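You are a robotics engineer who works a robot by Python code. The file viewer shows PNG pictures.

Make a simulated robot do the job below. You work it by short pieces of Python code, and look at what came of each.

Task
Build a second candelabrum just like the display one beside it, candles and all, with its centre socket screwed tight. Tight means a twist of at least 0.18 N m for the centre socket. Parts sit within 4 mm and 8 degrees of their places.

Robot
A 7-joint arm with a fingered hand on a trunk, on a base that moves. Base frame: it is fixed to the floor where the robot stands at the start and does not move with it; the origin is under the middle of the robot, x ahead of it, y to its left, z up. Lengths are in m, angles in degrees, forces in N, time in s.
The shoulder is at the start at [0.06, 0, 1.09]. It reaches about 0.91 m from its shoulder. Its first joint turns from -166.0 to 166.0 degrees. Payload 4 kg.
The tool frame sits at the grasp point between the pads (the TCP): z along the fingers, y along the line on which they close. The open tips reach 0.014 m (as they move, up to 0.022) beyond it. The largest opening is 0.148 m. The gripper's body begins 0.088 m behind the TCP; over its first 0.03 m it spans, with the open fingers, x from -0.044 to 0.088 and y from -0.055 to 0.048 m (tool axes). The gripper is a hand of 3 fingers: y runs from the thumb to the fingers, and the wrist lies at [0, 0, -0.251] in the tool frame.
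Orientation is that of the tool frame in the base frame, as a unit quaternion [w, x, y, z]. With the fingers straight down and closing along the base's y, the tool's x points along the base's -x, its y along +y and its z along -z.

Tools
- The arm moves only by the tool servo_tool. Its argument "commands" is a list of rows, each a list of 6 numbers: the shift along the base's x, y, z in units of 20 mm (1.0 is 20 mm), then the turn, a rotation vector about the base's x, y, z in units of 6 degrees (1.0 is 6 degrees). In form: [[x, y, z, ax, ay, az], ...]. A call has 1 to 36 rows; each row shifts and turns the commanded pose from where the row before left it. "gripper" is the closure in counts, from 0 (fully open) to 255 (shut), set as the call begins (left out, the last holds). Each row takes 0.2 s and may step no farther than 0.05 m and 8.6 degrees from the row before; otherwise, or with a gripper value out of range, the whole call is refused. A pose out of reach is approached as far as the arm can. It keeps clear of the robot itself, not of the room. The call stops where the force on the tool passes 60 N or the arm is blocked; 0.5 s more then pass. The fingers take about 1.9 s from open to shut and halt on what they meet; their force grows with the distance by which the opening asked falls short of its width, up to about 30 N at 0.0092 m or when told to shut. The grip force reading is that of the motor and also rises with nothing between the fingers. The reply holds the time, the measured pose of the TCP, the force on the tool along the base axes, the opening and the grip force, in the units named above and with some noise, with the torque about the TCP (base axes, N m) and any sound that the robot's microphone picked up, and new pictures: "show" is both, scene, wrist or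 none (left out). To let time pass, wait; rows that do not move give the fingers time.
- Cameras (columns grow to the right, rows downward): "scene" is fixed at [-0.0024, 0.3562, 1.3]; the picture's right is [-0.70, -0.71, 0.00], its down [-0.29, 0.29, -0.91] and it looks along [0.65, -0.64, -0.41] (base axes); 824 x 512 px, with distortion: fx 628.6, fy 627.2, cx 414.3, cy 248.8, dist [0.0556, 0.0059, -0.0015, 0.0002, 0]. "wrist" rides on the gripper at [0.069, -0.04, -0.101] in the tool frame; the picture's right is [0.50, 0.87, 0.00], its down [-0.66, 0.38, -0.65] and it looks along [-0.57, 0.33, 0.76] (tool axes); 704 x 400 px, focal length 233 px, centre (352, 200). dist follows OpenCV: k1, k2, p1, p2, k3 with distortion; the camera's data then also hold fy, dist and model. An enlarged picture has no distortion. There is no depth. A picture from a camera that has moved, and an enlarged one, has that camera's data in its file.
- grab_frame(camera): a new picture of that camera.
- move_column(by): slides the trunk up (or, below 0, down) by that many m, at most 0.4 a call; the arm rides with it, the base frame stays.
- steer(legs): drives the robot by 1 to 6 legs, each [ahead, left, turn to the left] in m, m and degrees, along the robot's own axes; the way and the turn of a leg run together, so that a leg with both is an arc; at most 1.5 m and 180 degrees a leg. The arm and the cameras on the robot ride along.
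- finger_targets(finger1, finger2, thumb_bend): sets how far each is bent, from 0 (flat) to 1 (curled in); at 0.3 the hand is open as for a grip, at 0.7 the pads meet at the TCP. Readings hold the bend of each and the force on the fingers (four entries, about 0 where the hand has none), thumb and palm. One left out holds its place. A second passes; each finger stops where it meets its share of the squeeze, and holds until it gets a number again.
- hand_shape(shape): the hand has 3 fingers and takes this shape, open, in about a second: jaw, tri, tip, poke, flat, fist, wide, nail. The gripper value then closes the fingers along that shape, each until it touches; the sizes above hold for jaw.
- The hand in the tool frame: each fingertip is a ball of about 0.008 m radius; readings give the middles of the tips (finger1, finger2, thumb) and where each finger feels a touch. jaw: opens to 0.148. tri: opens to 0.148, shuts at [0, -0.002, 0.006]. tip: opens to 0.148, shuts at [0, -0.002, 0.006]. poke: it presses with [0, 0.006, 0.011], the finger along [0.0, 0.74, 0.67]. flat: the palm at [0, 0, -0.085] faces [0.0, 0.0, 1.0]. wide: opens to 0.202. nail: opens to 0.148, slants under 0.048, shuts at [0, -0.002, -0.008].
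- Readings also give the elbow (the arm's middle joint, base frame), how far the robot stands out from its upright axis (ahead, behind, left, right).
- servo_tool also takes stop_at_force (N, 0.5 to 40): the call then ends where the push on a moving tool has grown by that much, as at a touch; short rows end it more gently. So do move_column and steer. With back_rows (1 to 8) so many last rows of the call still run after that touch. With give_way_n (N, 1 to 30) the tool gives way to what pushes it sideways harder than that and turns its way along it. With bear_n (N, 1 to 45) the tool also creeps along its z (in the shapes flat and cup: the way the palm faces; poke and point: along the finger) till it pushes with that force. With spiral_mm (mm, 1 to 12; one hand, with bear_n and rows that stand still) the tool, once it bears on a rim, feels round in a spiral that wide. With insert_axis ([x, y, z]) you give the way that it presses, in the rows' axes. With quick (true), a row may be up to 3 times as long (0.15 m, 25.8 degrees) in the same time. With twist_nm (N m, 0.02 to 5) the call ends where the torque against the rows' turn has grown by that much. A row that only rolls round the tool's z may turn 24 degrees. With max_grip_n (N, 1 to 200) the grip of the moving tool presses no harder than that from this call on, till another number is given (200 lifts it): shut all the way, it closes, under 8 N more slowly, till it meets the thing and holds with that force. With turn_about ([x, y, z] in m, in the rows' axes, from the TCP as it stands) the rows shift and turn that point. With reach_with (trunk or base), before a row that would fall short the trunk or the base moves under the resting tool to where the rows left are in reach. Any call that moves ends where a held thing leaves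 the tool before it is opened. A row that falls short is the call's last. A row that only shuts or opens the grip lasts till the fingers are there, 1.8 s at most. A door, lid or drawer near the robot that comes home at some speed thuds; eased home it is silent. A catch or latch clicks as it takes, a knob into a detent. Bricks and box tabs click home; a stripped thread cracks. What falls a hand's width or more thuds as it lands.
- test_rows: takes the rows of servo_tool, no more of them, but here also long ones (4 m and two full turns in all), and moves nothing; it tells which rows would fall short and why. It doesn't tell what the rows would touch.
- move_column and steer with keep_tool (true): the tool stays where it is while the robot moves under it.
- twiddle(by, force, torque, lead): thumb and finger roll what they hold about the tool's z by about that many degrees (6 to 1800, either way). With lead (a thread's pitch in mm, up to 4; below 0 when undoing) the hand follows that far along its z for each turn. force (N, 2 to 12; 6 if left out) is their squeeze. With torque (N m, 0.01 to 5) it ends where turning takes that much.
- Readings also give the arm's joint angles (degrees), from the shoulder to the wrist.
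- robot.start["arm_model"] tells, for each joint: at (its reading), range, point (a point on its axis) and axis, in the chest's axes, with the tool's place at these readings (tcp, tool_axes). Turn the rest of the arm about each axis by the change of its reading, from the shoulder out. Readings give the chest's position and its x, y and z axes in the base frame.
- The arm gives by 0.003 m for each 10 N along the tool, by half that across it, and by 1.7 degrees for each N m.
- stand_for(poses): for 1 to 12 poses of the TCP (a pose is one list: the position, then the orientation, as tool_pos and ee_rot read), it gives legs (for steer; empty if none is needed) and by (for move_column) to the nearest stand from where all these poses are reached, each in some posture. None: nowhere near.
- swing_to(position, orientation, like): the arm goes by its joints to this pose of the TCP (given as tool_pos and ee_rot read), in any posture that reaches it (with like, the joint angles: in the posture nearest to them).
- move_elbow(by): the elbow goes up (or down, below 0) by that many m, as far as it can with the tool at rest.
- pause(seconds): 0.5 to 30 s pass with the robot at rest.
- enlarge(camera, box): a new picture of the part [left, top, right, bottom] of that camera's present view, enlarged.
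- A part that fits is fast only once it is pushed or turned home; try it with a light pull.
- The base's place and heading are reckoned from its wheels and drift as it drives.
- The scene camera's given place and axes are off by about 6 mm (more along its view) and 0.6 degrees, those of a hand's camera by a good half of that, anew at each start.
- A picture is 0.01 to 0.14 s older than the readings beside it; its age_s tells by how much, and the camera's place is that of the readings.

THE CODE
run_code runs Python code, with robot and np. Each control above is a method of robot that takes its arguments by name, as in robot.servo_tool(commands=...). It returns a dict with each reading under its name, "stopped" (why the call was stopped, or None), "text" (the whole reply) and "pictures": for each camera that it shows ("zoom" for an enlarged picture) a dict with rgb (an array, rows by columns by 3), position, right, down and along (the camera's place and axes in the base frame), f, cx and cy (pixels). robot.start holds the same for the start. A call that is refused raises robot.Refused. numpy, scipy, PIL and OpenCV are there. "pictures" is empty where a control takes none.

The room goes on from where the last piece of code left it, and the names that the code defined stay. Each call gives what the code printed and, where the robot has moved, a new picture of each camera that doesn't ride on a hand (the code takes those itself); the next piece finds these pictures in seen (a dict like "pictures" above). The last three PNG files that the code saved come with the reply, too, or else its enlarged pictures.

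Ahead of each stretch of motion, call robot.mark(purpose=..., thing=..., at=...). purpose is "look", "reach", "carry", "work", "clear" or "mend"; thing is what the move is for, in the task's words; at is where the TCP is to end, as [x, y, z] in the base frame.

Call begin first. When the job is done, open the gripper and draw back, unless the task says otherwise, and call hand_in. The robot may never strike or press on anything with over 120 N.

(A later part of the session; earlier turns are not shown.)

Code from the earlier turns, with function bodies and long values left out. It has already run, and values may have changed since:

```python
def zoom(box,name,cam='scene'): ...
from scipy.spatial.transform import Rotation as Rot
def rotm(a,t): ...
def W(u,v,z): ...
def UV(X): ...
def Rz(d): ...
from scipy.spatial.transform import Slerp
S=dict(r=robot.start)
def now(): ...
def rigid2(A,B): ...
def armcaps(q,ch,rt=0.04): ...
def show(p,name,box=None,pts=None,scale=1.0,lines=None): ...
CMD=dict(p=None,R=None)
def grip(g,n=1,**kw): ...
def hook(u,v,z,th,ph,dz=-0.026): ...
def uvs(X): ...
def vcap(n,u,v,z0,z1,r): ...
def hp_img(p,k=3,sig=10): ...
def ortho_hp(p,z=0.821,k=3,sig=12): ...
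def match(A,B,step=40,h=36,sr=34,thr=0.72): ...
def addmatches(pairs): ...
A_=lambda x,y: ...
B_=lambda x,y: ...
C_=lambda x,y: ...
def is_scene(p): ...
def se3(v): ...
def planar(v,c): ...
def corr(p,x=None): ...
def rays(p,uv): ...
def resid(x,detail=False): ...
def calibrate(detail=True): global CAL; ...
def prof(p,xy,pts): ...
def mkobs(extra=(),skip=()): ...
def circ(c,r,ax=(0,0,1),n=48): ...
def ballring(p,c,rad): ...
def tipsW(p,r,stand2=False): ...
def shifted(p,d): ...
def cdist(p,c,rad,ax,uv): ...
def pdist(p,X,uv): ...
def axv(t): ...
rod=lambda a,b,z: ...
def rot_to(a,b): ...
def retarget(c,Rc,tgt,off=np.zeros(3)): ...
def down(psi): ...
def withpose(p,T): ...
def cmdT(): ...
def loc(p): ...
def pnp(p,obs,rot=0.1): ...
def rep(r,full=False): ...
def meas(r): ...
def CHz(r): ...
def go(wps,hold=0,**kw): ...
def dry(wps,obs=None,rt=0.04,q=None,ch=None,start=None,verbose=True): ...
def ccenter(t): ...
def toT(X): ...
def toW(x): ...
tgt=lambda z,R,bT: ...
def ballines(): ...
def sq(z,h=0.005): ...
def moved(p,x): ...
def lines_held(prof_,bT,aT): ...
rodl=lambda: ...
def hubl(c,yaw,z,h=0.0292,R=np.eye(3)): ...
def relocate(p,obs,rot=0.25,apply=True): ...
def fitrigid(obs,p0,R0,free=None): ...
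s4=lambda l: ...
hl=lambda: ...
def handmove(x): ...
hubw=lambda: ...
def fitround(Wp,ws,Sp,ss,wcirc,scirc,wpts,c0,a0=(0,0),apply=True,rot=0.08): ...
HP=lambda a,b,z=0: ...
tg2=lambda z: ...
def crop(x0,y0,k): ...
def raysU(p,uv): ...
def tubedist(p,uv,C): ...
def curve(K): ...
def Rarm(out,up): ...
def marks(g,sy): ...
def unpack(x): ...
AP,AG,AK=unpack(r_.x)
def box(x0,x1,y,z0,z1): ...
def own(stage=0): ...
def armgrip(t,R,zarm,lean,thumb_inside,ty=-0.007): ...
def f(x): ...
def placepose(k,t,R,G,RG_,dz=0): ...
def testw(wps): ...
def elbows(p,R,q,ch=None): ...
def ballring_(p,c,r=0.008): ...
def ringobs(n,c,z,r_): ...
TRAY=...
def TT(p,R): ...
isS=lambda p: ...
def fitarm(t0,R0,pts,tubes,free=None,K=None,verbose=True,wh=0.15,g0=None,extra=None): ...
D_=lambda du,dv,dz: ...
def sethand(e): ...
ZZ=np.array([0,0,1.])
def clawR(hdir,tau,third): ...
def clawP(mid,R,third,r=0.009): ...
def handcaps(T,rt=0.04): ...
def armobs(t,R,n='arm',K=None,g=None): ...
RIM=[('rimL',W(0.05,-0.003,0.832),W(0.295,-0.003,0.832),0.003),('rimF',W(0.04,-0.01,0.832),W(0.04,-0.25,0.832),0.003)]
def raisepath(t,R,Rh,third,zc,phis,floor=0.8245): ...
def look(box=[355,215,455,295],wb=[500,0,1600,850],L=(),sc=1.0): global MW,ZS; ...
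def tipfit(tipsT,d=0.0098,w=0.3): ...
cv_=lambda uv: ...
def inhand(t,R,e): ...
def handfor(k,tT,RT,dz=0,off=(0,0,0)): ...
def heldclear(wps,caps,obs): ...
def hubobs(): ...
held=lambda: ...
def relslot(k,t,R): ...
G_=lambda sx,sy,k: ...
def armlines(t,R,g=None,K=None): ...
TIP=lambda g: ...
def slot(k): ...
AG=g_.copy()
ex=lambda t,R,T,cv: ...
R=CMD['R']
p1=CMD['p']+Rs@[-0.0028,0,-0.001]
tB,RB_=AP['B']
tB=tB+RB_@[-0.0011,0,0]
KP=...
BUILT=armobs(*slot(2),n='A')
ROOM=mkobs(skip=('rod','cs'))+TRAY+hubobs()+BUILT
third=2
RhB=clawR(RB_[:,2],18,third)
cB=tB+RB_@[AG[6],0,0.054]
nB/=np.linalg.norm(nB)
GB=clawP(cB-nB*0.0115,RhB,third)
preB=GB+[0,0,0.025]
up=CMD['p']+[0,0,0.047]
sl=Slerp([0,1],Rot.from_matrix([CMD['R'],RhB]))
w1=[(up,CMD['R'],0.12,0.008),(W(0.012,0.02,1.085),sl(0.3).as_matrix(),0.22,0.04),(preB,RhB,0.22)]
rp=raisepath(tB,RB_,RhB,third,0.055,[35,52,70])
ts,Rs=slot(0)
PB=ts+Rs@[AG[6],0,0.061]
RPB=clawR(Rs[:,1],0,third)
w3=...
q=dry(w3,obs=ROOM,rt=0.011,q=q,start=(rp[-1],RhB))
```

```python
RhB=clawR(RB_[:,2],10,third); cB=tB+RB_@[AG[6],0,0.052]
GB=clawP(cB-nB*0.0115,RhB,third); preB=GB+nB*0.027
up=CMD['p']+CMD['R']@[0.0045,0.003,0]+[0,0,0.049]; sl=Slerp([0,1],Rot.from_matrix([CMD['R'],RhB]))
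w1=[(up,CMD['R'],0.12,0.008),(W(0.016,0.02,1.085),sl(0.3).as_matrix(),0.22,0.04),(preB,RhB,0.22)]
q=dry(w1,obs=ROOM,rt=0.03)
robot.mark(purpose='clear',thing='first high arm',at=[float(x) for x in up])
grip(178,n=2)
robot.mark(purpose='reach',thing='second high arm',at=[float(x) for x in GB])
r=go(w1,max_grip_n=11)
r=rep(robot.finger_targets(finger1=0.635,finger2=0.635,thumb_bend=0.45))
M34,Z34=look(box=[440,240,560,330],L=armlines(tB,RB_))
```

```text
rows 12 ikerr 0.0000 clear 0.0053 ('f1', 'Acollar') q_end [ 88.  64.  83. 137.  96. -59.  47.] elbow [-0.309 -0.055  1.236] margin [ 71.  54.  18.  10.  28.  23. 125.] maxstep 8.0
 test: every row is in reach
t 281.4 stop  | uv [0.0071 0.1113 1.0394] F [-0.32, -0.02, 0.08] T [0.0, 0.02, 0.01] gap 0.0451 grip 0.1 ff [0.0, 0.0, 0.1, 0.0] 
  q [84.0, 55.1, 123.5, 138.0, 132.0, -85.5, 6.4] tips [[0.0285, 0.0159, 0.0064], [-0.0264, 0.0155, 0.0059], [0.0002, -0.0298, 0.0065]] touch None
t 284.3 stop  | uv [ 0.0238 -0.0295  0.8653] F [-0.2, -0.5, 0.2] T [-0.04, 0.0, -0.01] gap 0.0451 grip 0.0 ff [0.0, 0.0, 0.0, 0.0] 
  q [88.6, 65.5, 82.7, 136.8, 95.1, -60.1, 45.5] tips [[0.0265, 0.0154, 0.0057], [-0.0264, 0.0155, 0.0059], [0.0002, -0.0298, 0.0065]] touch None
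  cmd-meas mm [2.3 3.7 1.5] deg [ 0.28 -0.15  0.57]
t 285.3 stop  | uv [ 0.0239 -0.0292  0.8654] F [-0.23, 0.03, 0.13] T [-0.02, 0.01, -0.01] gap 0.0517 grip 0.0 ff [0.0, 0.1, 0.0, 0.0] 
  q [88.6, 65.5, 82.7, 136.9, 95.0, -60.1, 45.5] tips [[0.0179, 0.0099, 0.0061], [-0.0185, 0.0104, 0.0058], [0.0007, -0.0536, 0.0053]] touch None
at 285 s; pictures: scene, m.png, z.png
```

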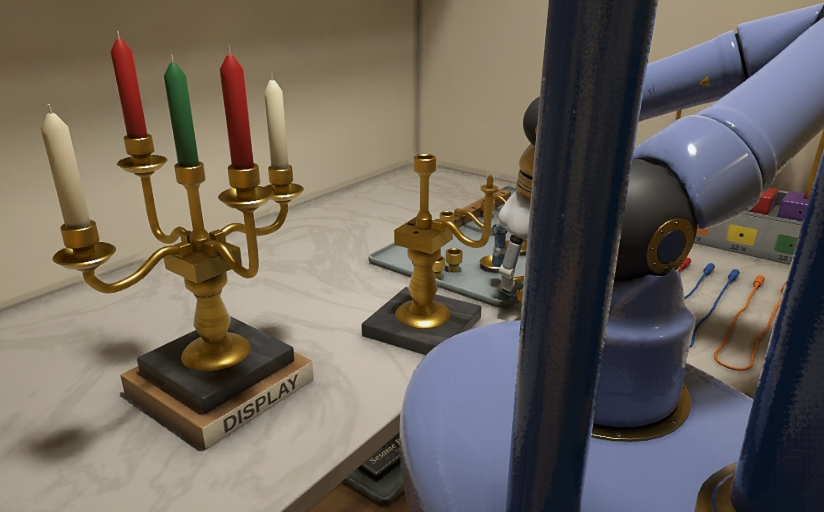

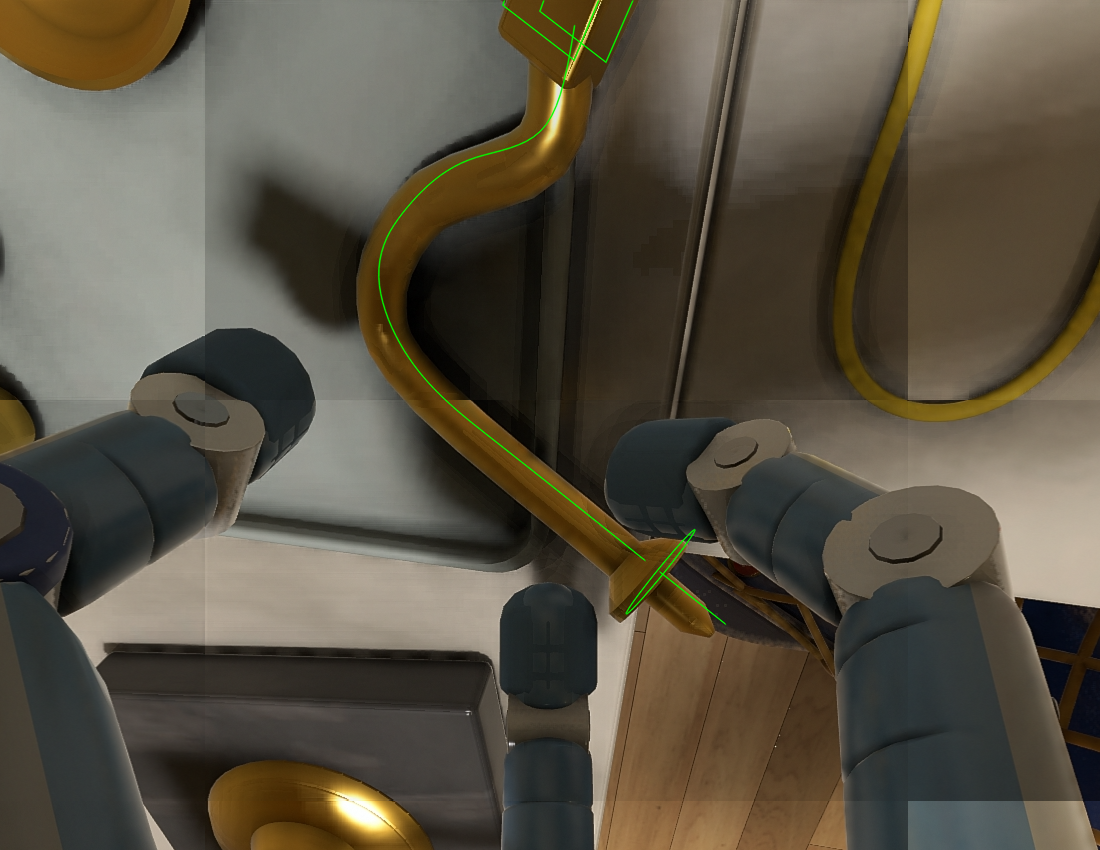

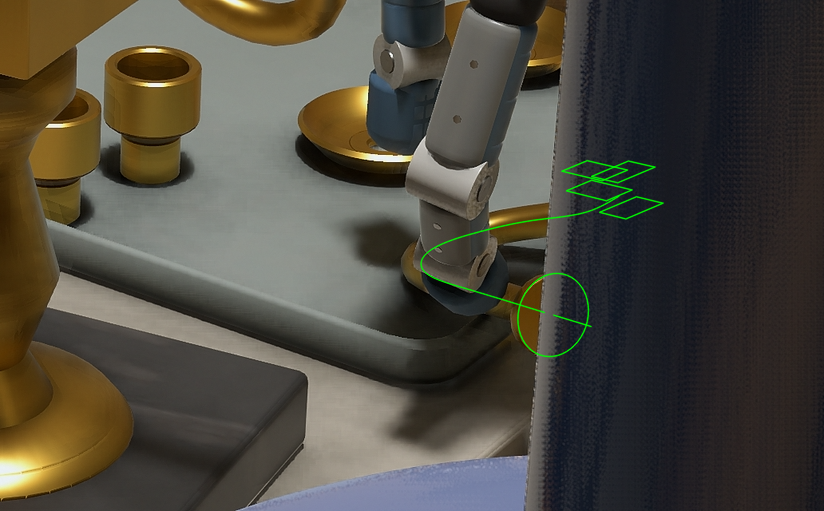

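```python
cv_=lambda uv:np.array(uv,float)+[500,0]
pts=[(M34,TIP,cv_((713,635))),(M34,lambda g:(g[6],0,0.0695),cv_((653,580))),(M34,G_(1,-1,'t'),cv_((568,88))),(M34,G_(1,-1,'b'),cv_((497,33)))]
tub=[(M34,cv_([(558,110),(545,160),(500,178),(440,195),(395,245),(381,310),(400,375),(450,425),(530,487),(610,548)])),(Z34,[(520,220),(495,296)])]
ex=lambda t,R,T,cv:np.r_[(t+R@[0.04,0,0.02]-tB-RB_@[0.04,0,0.02])*0.6,Rot.from_matrix(R@RB_.T).as_rotvec()*0.015,cdist(Z34,t+R@[AG[6],0,0.0685],0.0111,R[:,2],[(511,318)])]
t_,R_,g_,e_=fitarm(tB,RB_,pts,tub,extra=ex,wh=0.08)
show(withpose(M34,handmove(e_)),'m.png',box=[500,0,1600,850],lines=armlines(t_,R_)); show(Z34,'z.png',lines=armlines(t_,R_))
print([(n,UV(t_+R_@m).round(3).tolist()) for n,m in KP.items()])
```

```text
arm [ 0.0342 -0.1101  0.8414] axes(uv)
 [[ 0.425 -0.307 -0.852]
 [ 0.893 -0.013  0.45 ]
 [-0.15  -0.952  0.269]] 
 hand err [-0.  -3.2  0.8] [-0.02  0.02 -0.1 ] g [ 6.6  5.6 12.8  4.6  3.1 20.1 72.3 87.2  4.8 69.9 11.1  1.1] 
 res [ 0.6 -0.1 -0.6  0.4  0.1  0.2  0.3  0.3  0.   0.8  0.4  0.1  0.4  0.3  0.6  0.3  0.1  0.2  0.1  0.1  0.2  0.1  0.1  0.  -0.1 -0.1  0.1]
[('tip', [-0.009, -0.006, 0.854]), ('collar', [0.005, -0.014, 0.849]), ('claw', [0.019, -0.021, 0.845]), ('s30', [0.039, -0.032, 0.839]), ('bend', [0.067, -0.06, 0.83]), ('pegend', [0.051, -0.119, 0.836]), ('com', [0.038, -0.062, 0.84])]
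at 285 s; pictures: m.png, z.png
```

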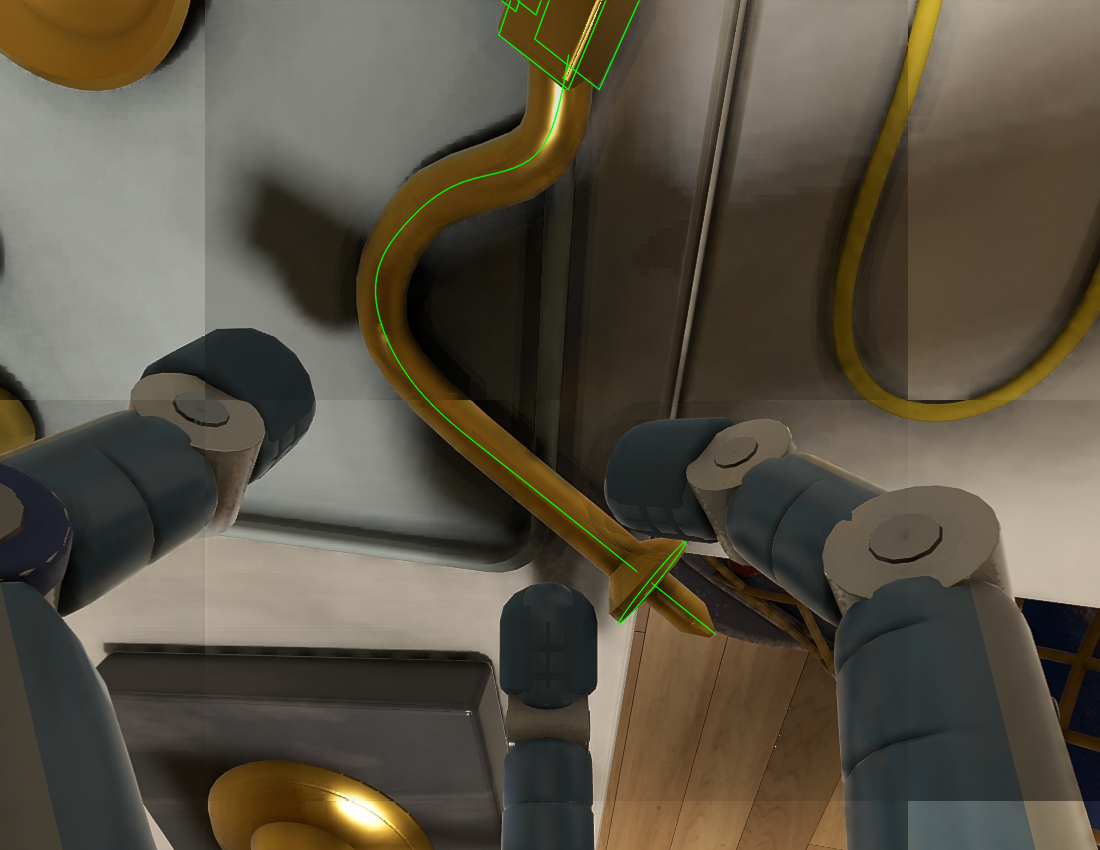

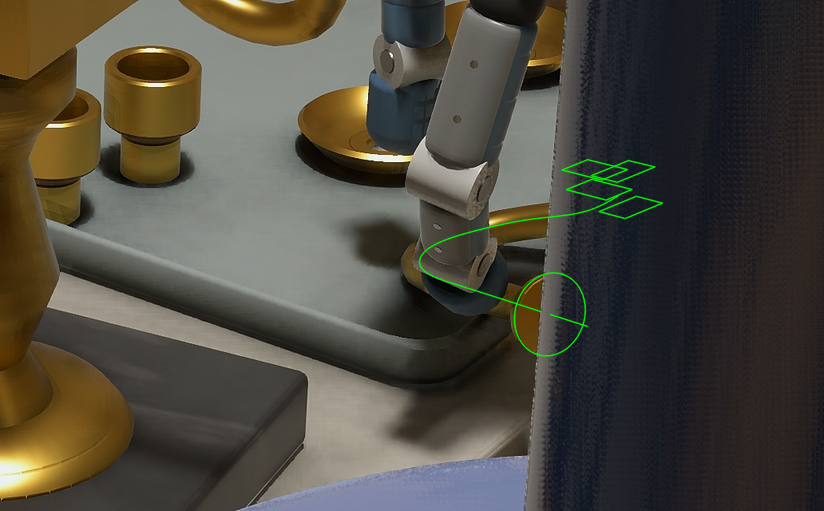

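```python
sethand(e_); tB,RB_=t_,R_
cB=tB+RB_@[AG[6],0,0.052]; GB=clawP(cB-nB*0.012,RhB,third)
r=go([(GB+nB*0.021,RhB,0.04,0.003),(GB,RhB,0.02)],stop_at_force=2.5)
if not r['stopped']:
    r=rep(robot.finger_targets(finger1=0.689,finger2=0.689)); print(r['bend'])
M35,Z35=look(box=[440,240,560,330],L=armlines(tB,RB_))
```

```text
t 287.1 stop  | uv [ 0.0196 -0.0222  0.839 ] F [-0.9, -0.3, -0.8] T [-0.02, 0.0, 0.04] gap 0.0516 grip 0.0 ff [0.1, 0.0, 0.0, 0.0] 
  q [87.5, 67.6, 78.3, 138.4, 89.1, -58.8, 48.9] tips [[0.0179, 0.0099, 0.0061], [-0.0185, 0.0104, 0.0058], [0.0007, -0.0536, 0.0053]] touch None
  cmd-meas mm [0.8 1.2 1.6] deg [ 0.4  -0.11  0.57]
t 288.0 stop  | uv [ 0.0198 -0.022   0.8388] F [0.33, 0.15, 0.39] T [-0.01, -0.02, 0.02] gap 0.0458 grip 0.1 ff [0.0, 0.0, 0.1, 0.0] 
  q [87.4, 67.6, 78.3, 138.5, 89.0, -58.8, 49.0] tips [[0.0109, 0.0058, 0.0057], [-0.012, 0.0078, 0.0054], [0.0007, -0.0536, 0.0053]] touch None
[0.68, 0.67, 0.45]
at 288 s; pictures: scene, m.png, z.png
```

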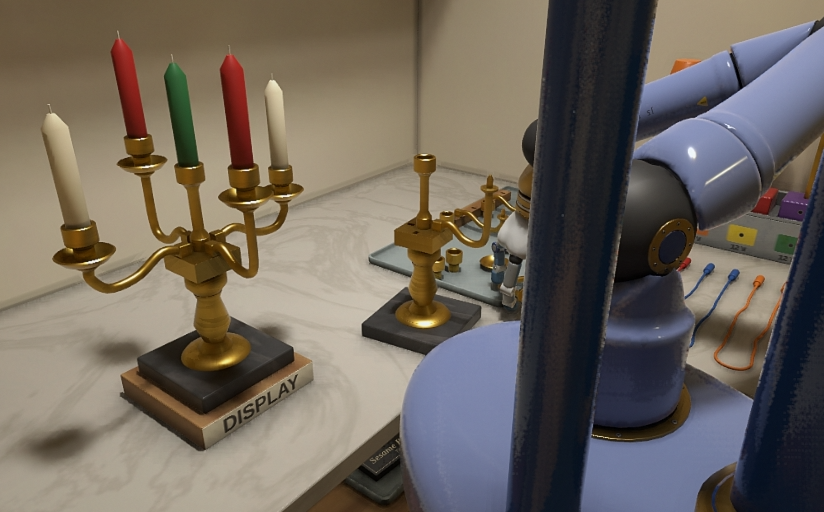

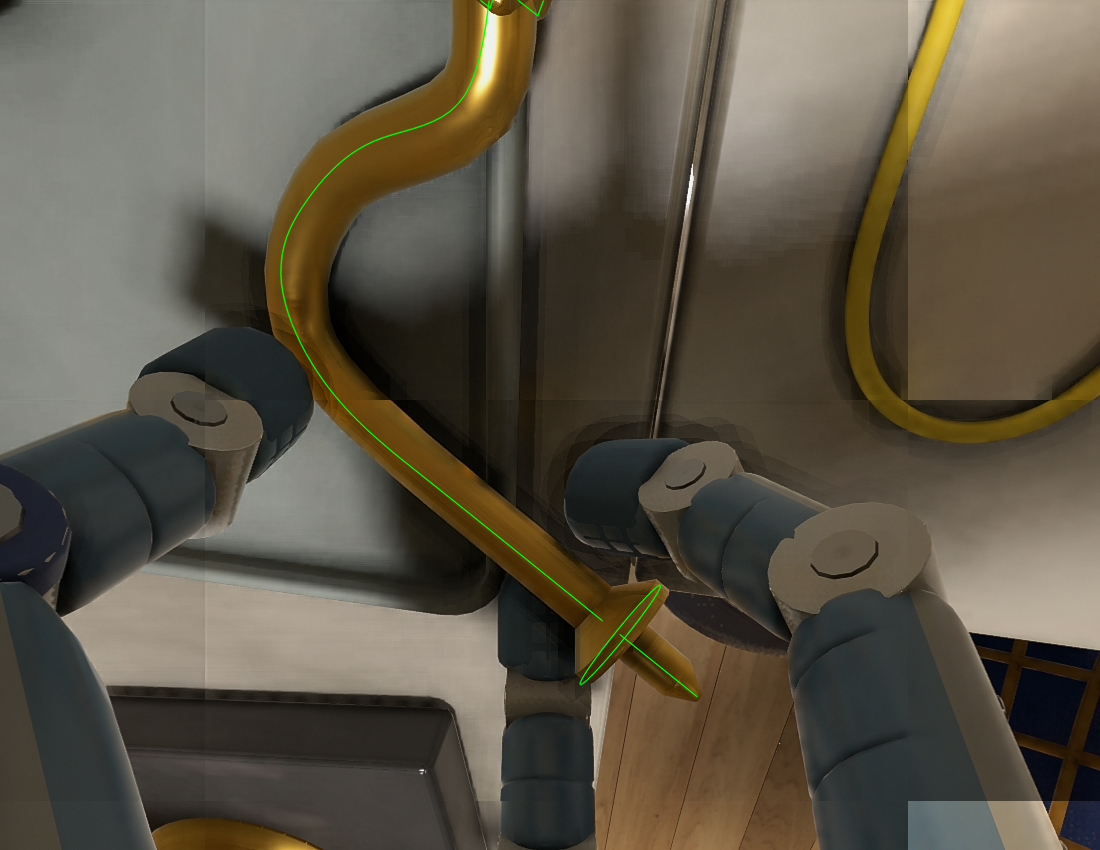

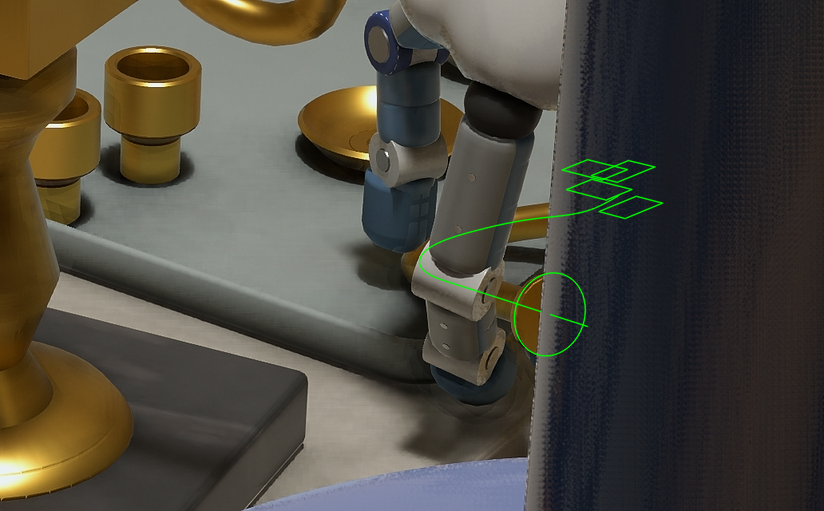

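```python
rp=raisepath(tB,RB_,RhB,third,0.055,[24,38,54,73]); print([UV(x).round(3) for x in rp])
robot.mark(purpose='reach',thing='second high arm',at=[float(x) for x in rp[-1]])
r=go([(rp[0],RhB,0.02,0.005)]+[(x,RhB,0.035,0.008) for x in rp[1:]]); print(r['bend'])
M36,Z36=look(box=[440,210,560,320])
```

```text
[array([ 0.021, -0.022,  0.853]), array([ 0.027, -0.025,  0.868]), array([ 0.037, -0.031,  0.883]), array([ 0.054, -0.04 ,  0.896])]
t 290.8 stop  | uv [ 0.0521 -0.0387  0.896 ] F [-0.2, -0.6, -0.2] T [0.01, 0.0, 0.04] gap 0.0453 grip 0.2 ff [0.1, 0.2, 0.1, 0.1] 
  q [85.0, 64.2, 86.4, 131.1, 101.0, -63.1, 43.0] tips [[0.0092, 0.0052, 0.0065], [-0.0109, 0.0067, 0.0053], [0.0007, -0.0536, 0.0053]] touch None
  cmd-meas mm [ 1.  -0.2  2. ] deg [ 0.2  -0.15  0.64]
[0.68, 0.67, 0.45]
at 291 s; pictures: scene, m.png, z.png
```

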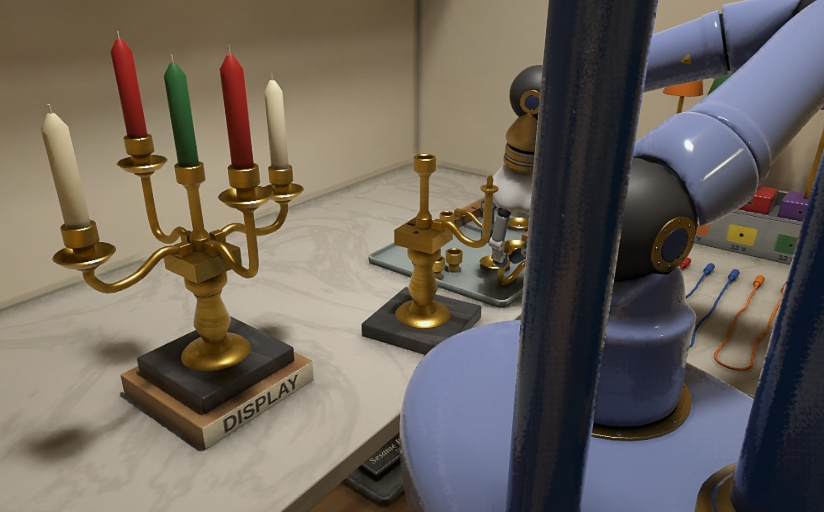

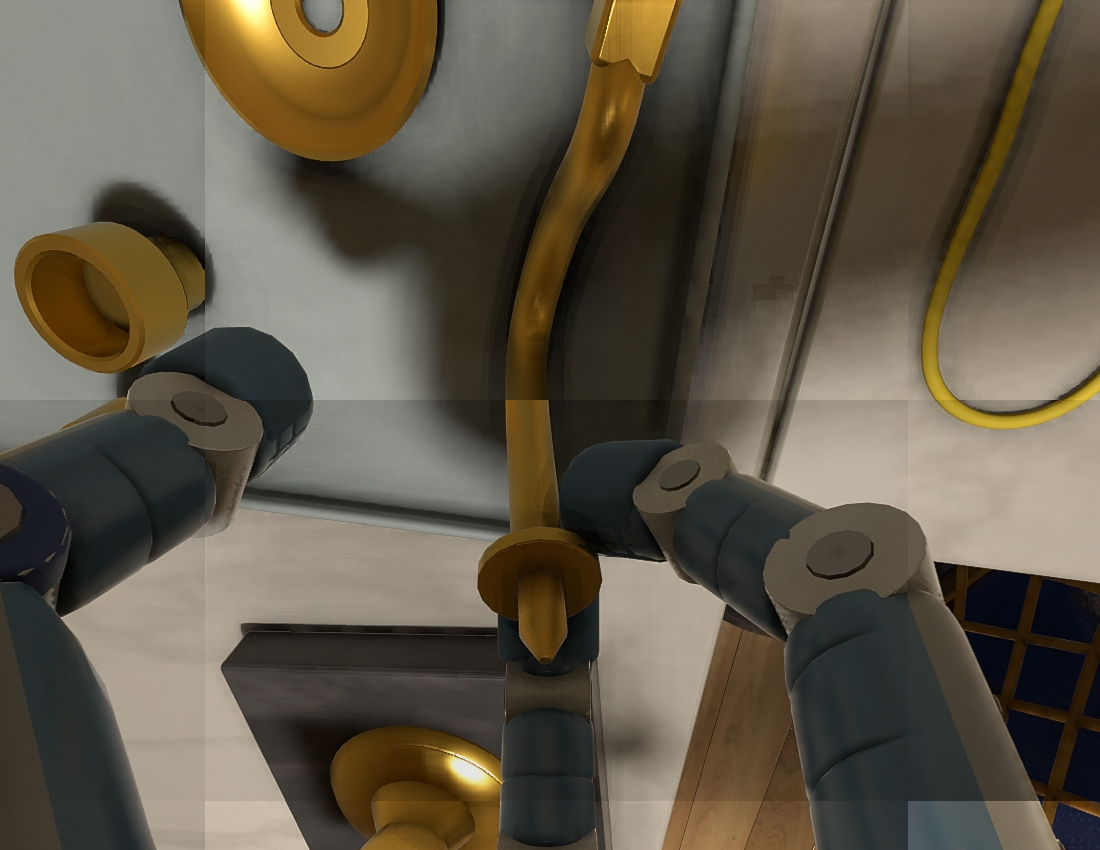

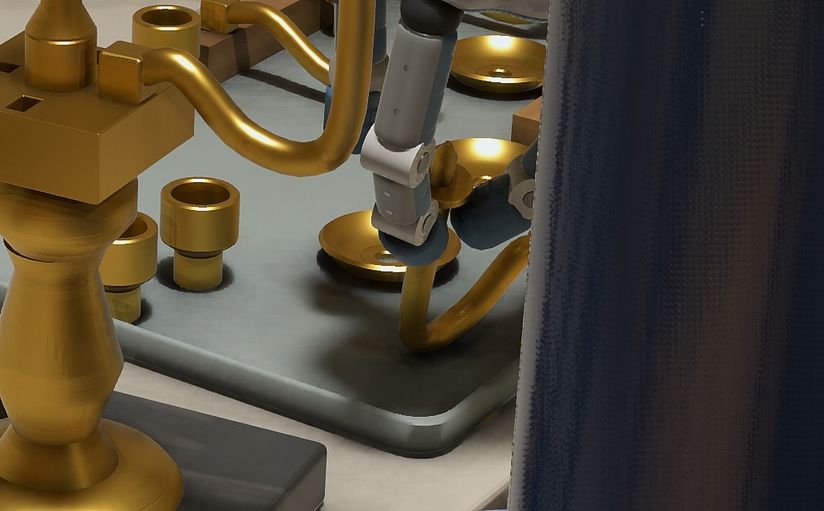

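```python
r=rep(robot.finger_targets(thumb_bend=0.665)); print(r['bend'])
n=0
while r['bend'][2]<0.645 and n<3:
    r=rep(robot.pause(seconds=max(0.5,min(2.0,(0.655-r['bend'][2])/0.09)))); print(r['bend']); n+=1
if r['bend'][2]>=0.645:
    r=grip(255); print(r['bend'])
M37,Z37=look(box=[440,210,560,320])
```

```text
t 292.2 stop  | uv [ 0.0522 -0.0387  0.896 ] F [-0.19, 0.28, -0.06] T [0.0, 0.02, -0.01] gap 0.0207 grip 0.4 ff [0.0, 0.1, 0.1, 0.0] 
  q [85.0, 64.1, 86.5, 131.1, 101.1, -63.1, 42.9] tips [[0.0099, 0.0059, 0.0057], [-0.0106, 0.005, 0.0069], [0.0001, -0.0282, 0.0081]] touch None
[0.68, 0.68, 0.62]
t 292.7 stop  | uv [ 0.0522 -0.0387  0.896 ] F [-0.36, 0.33, -0.35] T [0.01, -0.04, 0.03] gap 0.0092 grip 0.3 ff [0.1, 0.2, 0.0, 0.1] 
  q [85.0, 64.1, 86.5, 131.1, 101.1, -63.1, 42.9] tips [[0.0099, 0.0059, 0.0057], [-0.0106, 0.005, 0.0069], [-0.0003, -0.0159, 0.0061]] touch None
[0.68, 0.68, 0.66]
t 293.7 stop  | uv [ 0.0522 -0.0388  0.8959] F [0.09, 0.09, -0.07] T [-0.02, -0.01, 0.03] gap 0.0082 grip 10.5 ff [9.3, 9.1, 10.6, 0.0] 
  q [85.0, 64.1, 86.5, 131.1, 101.1, -63.1, 42.9] tips [[0.0092, 0.0046, 0.0055], [-0.007, 0.0046, 0.0059], [-0.0003, -0.0131, 0.0046]] touch [[0.004, 0.0005, 0.005], [-0.0035, 0.0008, 0.0043], [-0.0001, -0.0081, 0.0058]]
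[0.7, 0.7, 0.67]
at 294 s; pictures: scene, m.png, z.png
```

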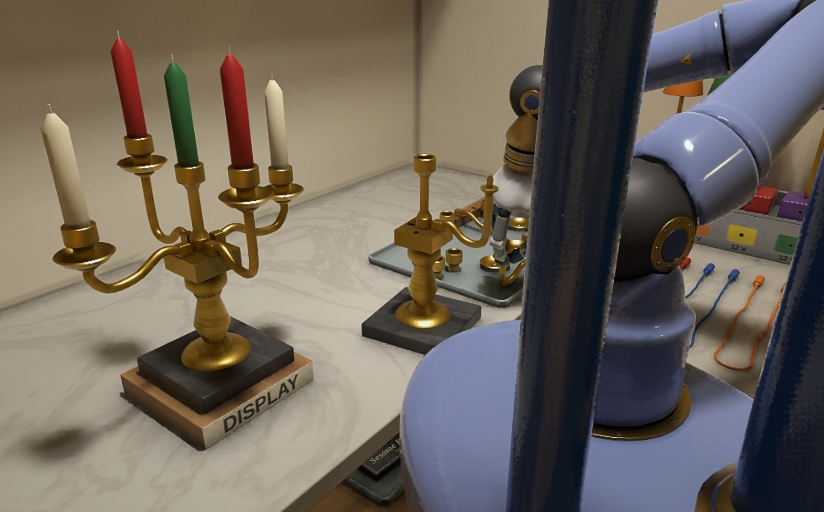

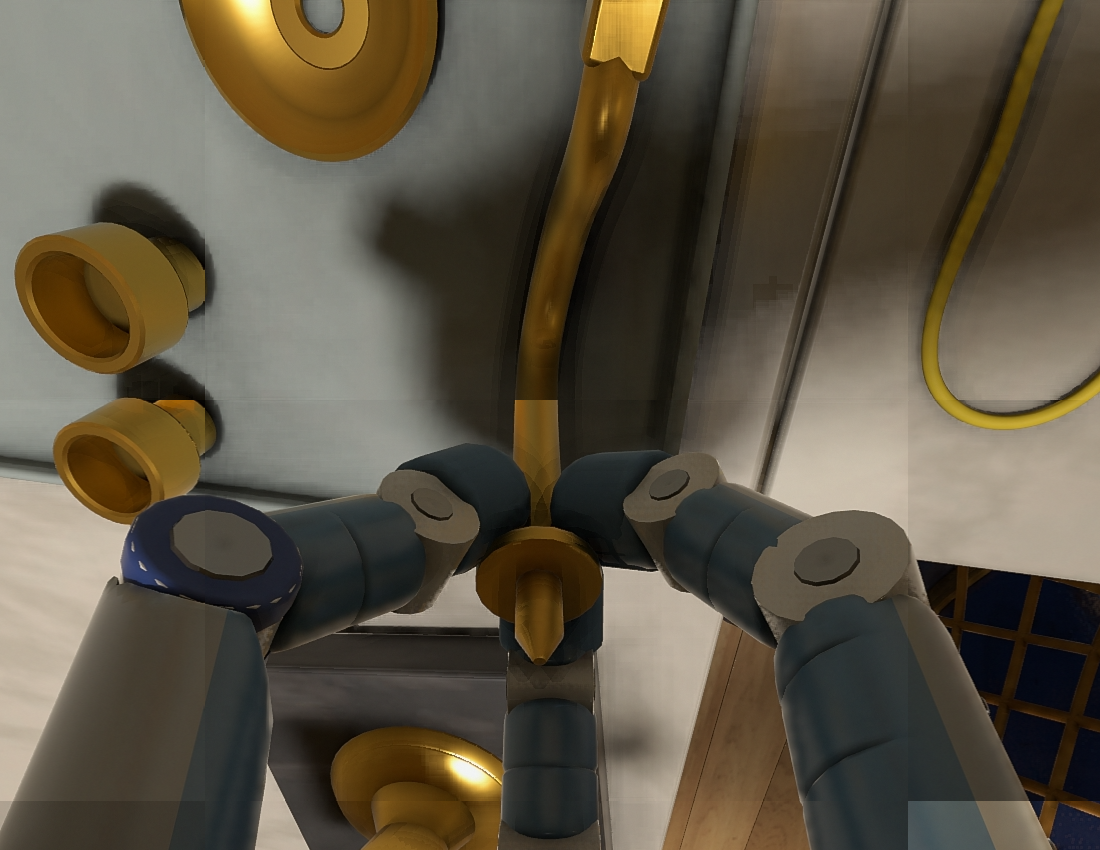

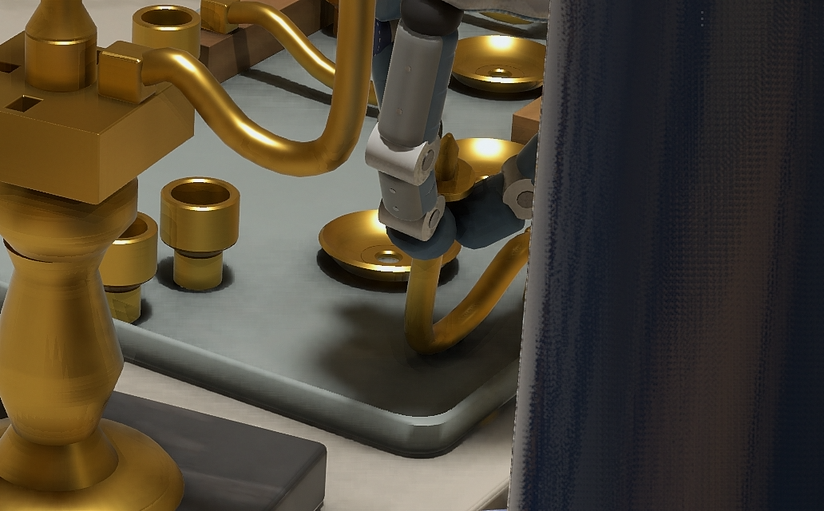

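```python
cv_=lambda uv:np.array(uv,float)+[500,0]
pts=[(M37,TIP,cv_((540,662))),(M37,G_(1,1,'t'),cv_((650,80))),(M37,G_(1,-1,'t'),cv_((590,66))),(Z37,TIP,(448,134))]
tub=[(M37,cv_([(610,95),(598,150),(575,205),(555,270),(540,340),(536,410),(538,470)])),(Z37,[(425,270),(420,315),(432,338),(470,315),(510,265)])]
tf=tipfit(S['r']['fingertips'],0.0102)
ex=lambda t,R,T,cv:np.r_[tf(t,R,T),cdist(cv(M37),t+R@[AG[6],0,0.0699],0.0111,R[:,2],cv_([(476,580),(602,580),(500,617),(580,617)]))]
t_,R_,g_,e_=fitarm(W(0.04,-0.115,0.845),Rz(8.45+75),pts,tub,extra=ex)
tT,RT=inhand(t_,R_,e_)
show(withpose(M37,handmove(e_)),'m.png',box=[500,0,1600,850],lines=armlines(t_,R_)); show(Z37,'z.png',lines=armlines(t_,R_))
HB,RPB=handfor(0,tT,RT,0.036,(0.008,0,0)); print(UV(HB),(Rz(-8.45)@RPB).round(2))
p0=CMD['p'].copy(); sl=Slerp([0,1],Rot.from_matrix([CMD['R'],RPB]))
w=[(p0+[0,0,0.015],CMD['R'],0.03,0.006),(p0+D_(0.02,0,0.07),sl(0.15).as_matrix(),0.14,0.03),(W(0.215,0.01,1.075),sl(0.8).as_matrix(),0.18,0.05),(HB+D_(0.012,-0.02,0.002),RPB,0.12,0.015),(HB,RPB,0.06)]
dry(w,obs=ROOM,rt=0.011); heldclear(w,armobs(tT,RT),ROOM)
```

```text
arm [ 0.0519 -0.1212  0.8474] axes(uv)
 [[ 0.21  -0.961 -0.18 ]
 [ 0.968  0.18   0.173]
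 [-0.134 -0.211  0.968]] 
 hand err [ 0.9 -0.7  1.9] [-0.2   0.13 -0.11] g [ 6.6  5.6 12.8  4.6  3.1 20.1 72.3 87.2  4.8 69.9 11.1  1.1] 
 res [ 0.   0.1  0.3  0.3 -0.4 -0.6  0.2 -0.   0.2  0.   0.1  0.1  0.2  0.   0.1  0.   0.2  0.3  0.   0.1  0.3 -0.4  0.5 -0.2 -0.1 -0.1  0.2]
in tool t [ 0.0726 -0.0253  0.0564] axes
 [[-0.957  0.284 -0.067]
 [ 0.279  0.958  0.069]
 [ 0.083  0.047 -0.995]] tilt in hand 5.5 tilt world 14.5 tips in arm [[0.0647, 0.0083, 0.0569], [0.0803, 0.0037, 0.0576], [0.0688, -0.0114, 0.0572]]
[0.1989 0.1258 1.0768] [[-0.98  0.19  0.08]
 [ 0.19  0.98  0.05]
 [-0.07  0.07 -1.  ]]
rows 21 ikerr 0.0000 clear 0.0612 ('f1m', 'ccup') q_end [ 52.  37.  90. 103. 144. -74. 118.] elbow [-0.136  0.037  1.358] margin [78. 55. 52. 16. 20. 35. 54.] maxstep 6.0
 test: every row is in reach
 held clear (np.float64(0.0112), 'armblk', 'ccol')
at 294 s; pictures: scene, m.png, z.png
```

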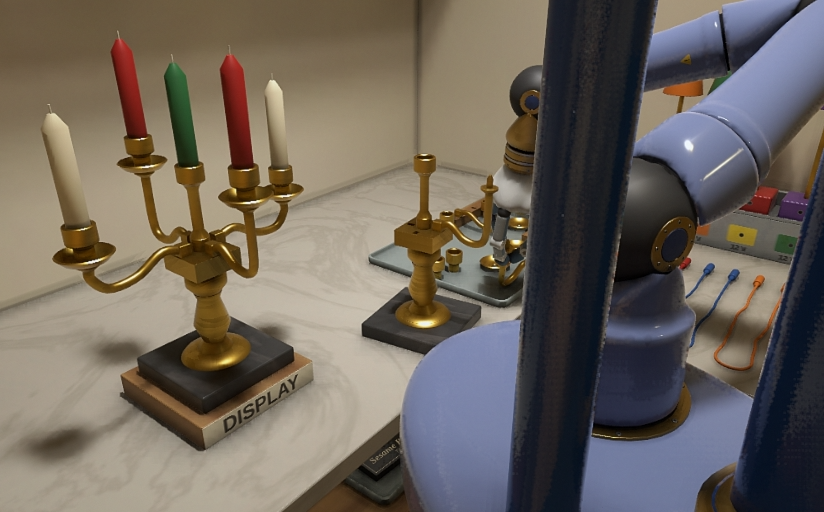

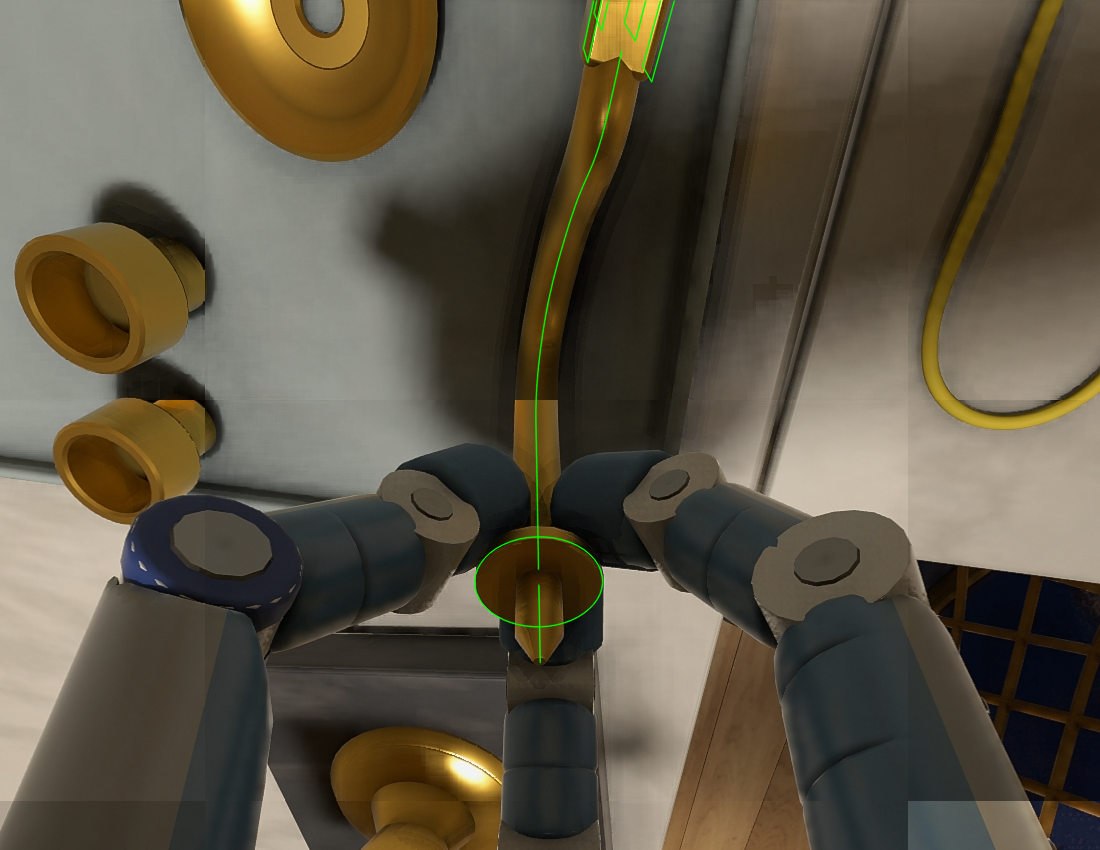

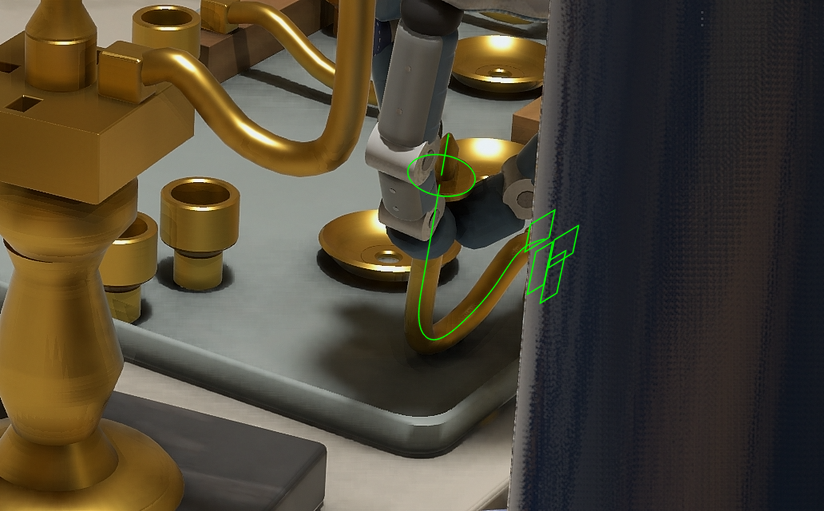

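```python
def sag(tT,RT,deg):
    c=tT+RT@[AG[6],0,0.057]; R2=RT@rotm([0,1,0],np.radians(-deg)); return c-R2@[AG[6],0,0.057],R2
tT,RT=sag(tT,RT,6); print(RT.round(3))
HB,RPB=handfor(0,tT,RT,0.034,(0.005,0,0)); sl=Slerp([0,1],Rot.from_matrix([CMD['R'],RPB]))
w=[(p0+[0,0,0.015],CMD['R'],0.03,0.006),(p0+D_(0.02,0,0.07),sl(0.15).as_matrix(),0.14,0.03),(W(0.215,0.01,1.075),sl(0.8).as_matrix(),0.18,0.05),(HB+D_(0.012,-0.02,0.002),RPB,0.12,0.015),(HB,RPB,0.06)]
robot.mark(purpose='carry',thing='second high arm',at=[float(x) for x in handfor(0,tT,RT)[0]])
r=go(w,hold=1)
M38,Z38=look(box=[350,150,460,260],wb=[700,0,1500,750],L=armlines(*held())+hubw(),sc=1.3)
```

```text
[[-0.958  0.284  0.034]
 [ 0.285  0.958  0.039]
 [-0.021  0.047 -0.999]]
t 298.6 stop  | uv [0.1958 0.1263 1.0741] F [-1.0, 0.3, -1.4] T [-0.02, -0.01, 0.01] gap 0.0074 grip 11.3 ff [9.6, 8.5, 12.3, 0.1] 
  q [46.5, 38.3, 85.6, 100.0, 143.6, -79.2, 117.5] tips [[0.0084, 0.0037, 0.0054], [-0.0067, 0.0046, 0.0056], [0.0003, -0.0129, 0.0059]] touch [[0.0038, 0.0012, 0.005], [-0.0033, 0.0001, 0.0053], [0.0005, -0.0101, 0.0038]]
  cmd-meas mm [0.8 0.4 1.9] deg [ 0.04 -0.93  0.59]
at 299 s; pictures: scene, m.png, z.png
```

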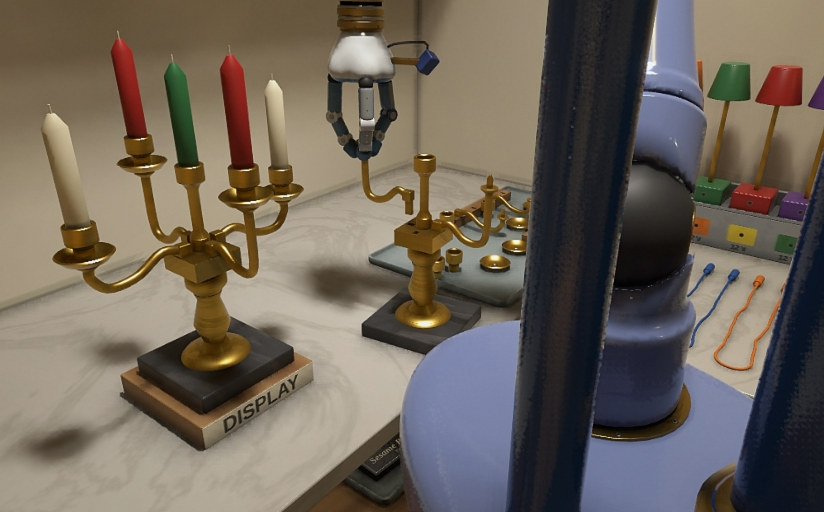

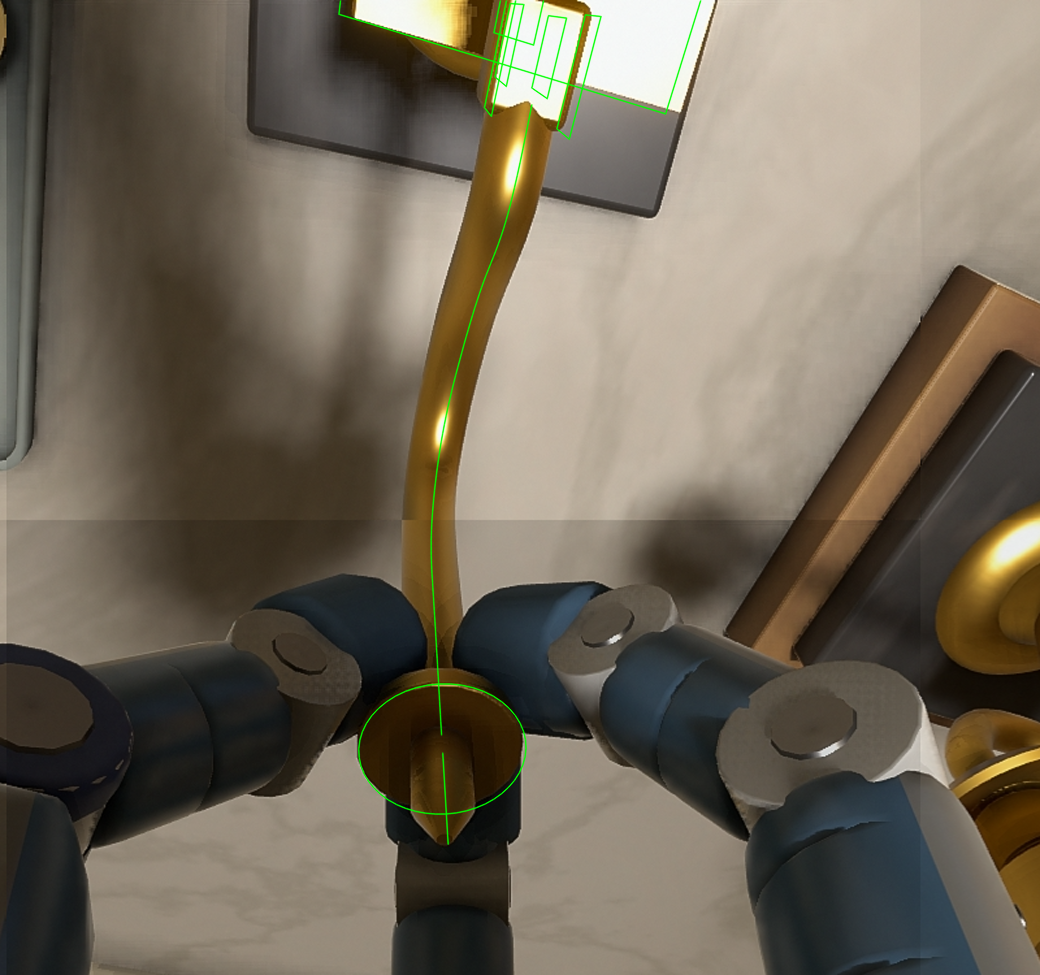

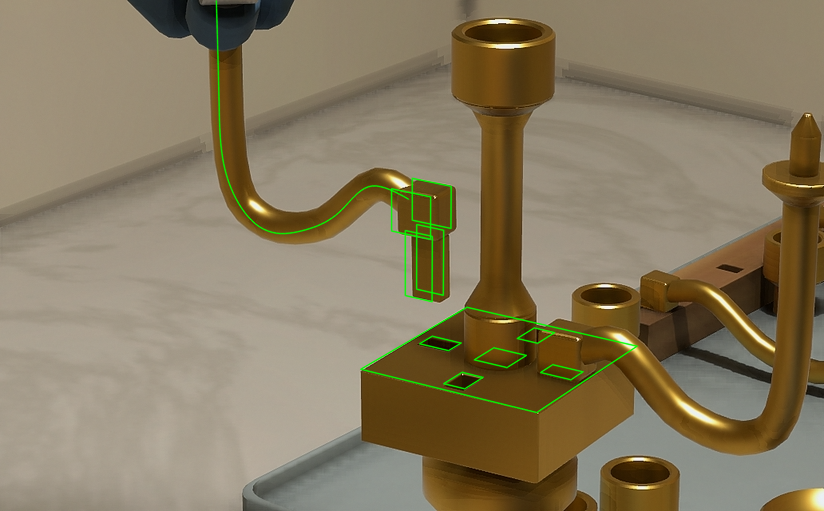

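```python
Wz=zoom([310,0,420,62],'a.png','wrist'); Sz=corr(zoom([385,183,445,239],'b.png')); show(Wz,'a.png',scale=1.5)
```

```text
at 299 s; pictures: b.png, a.png
```

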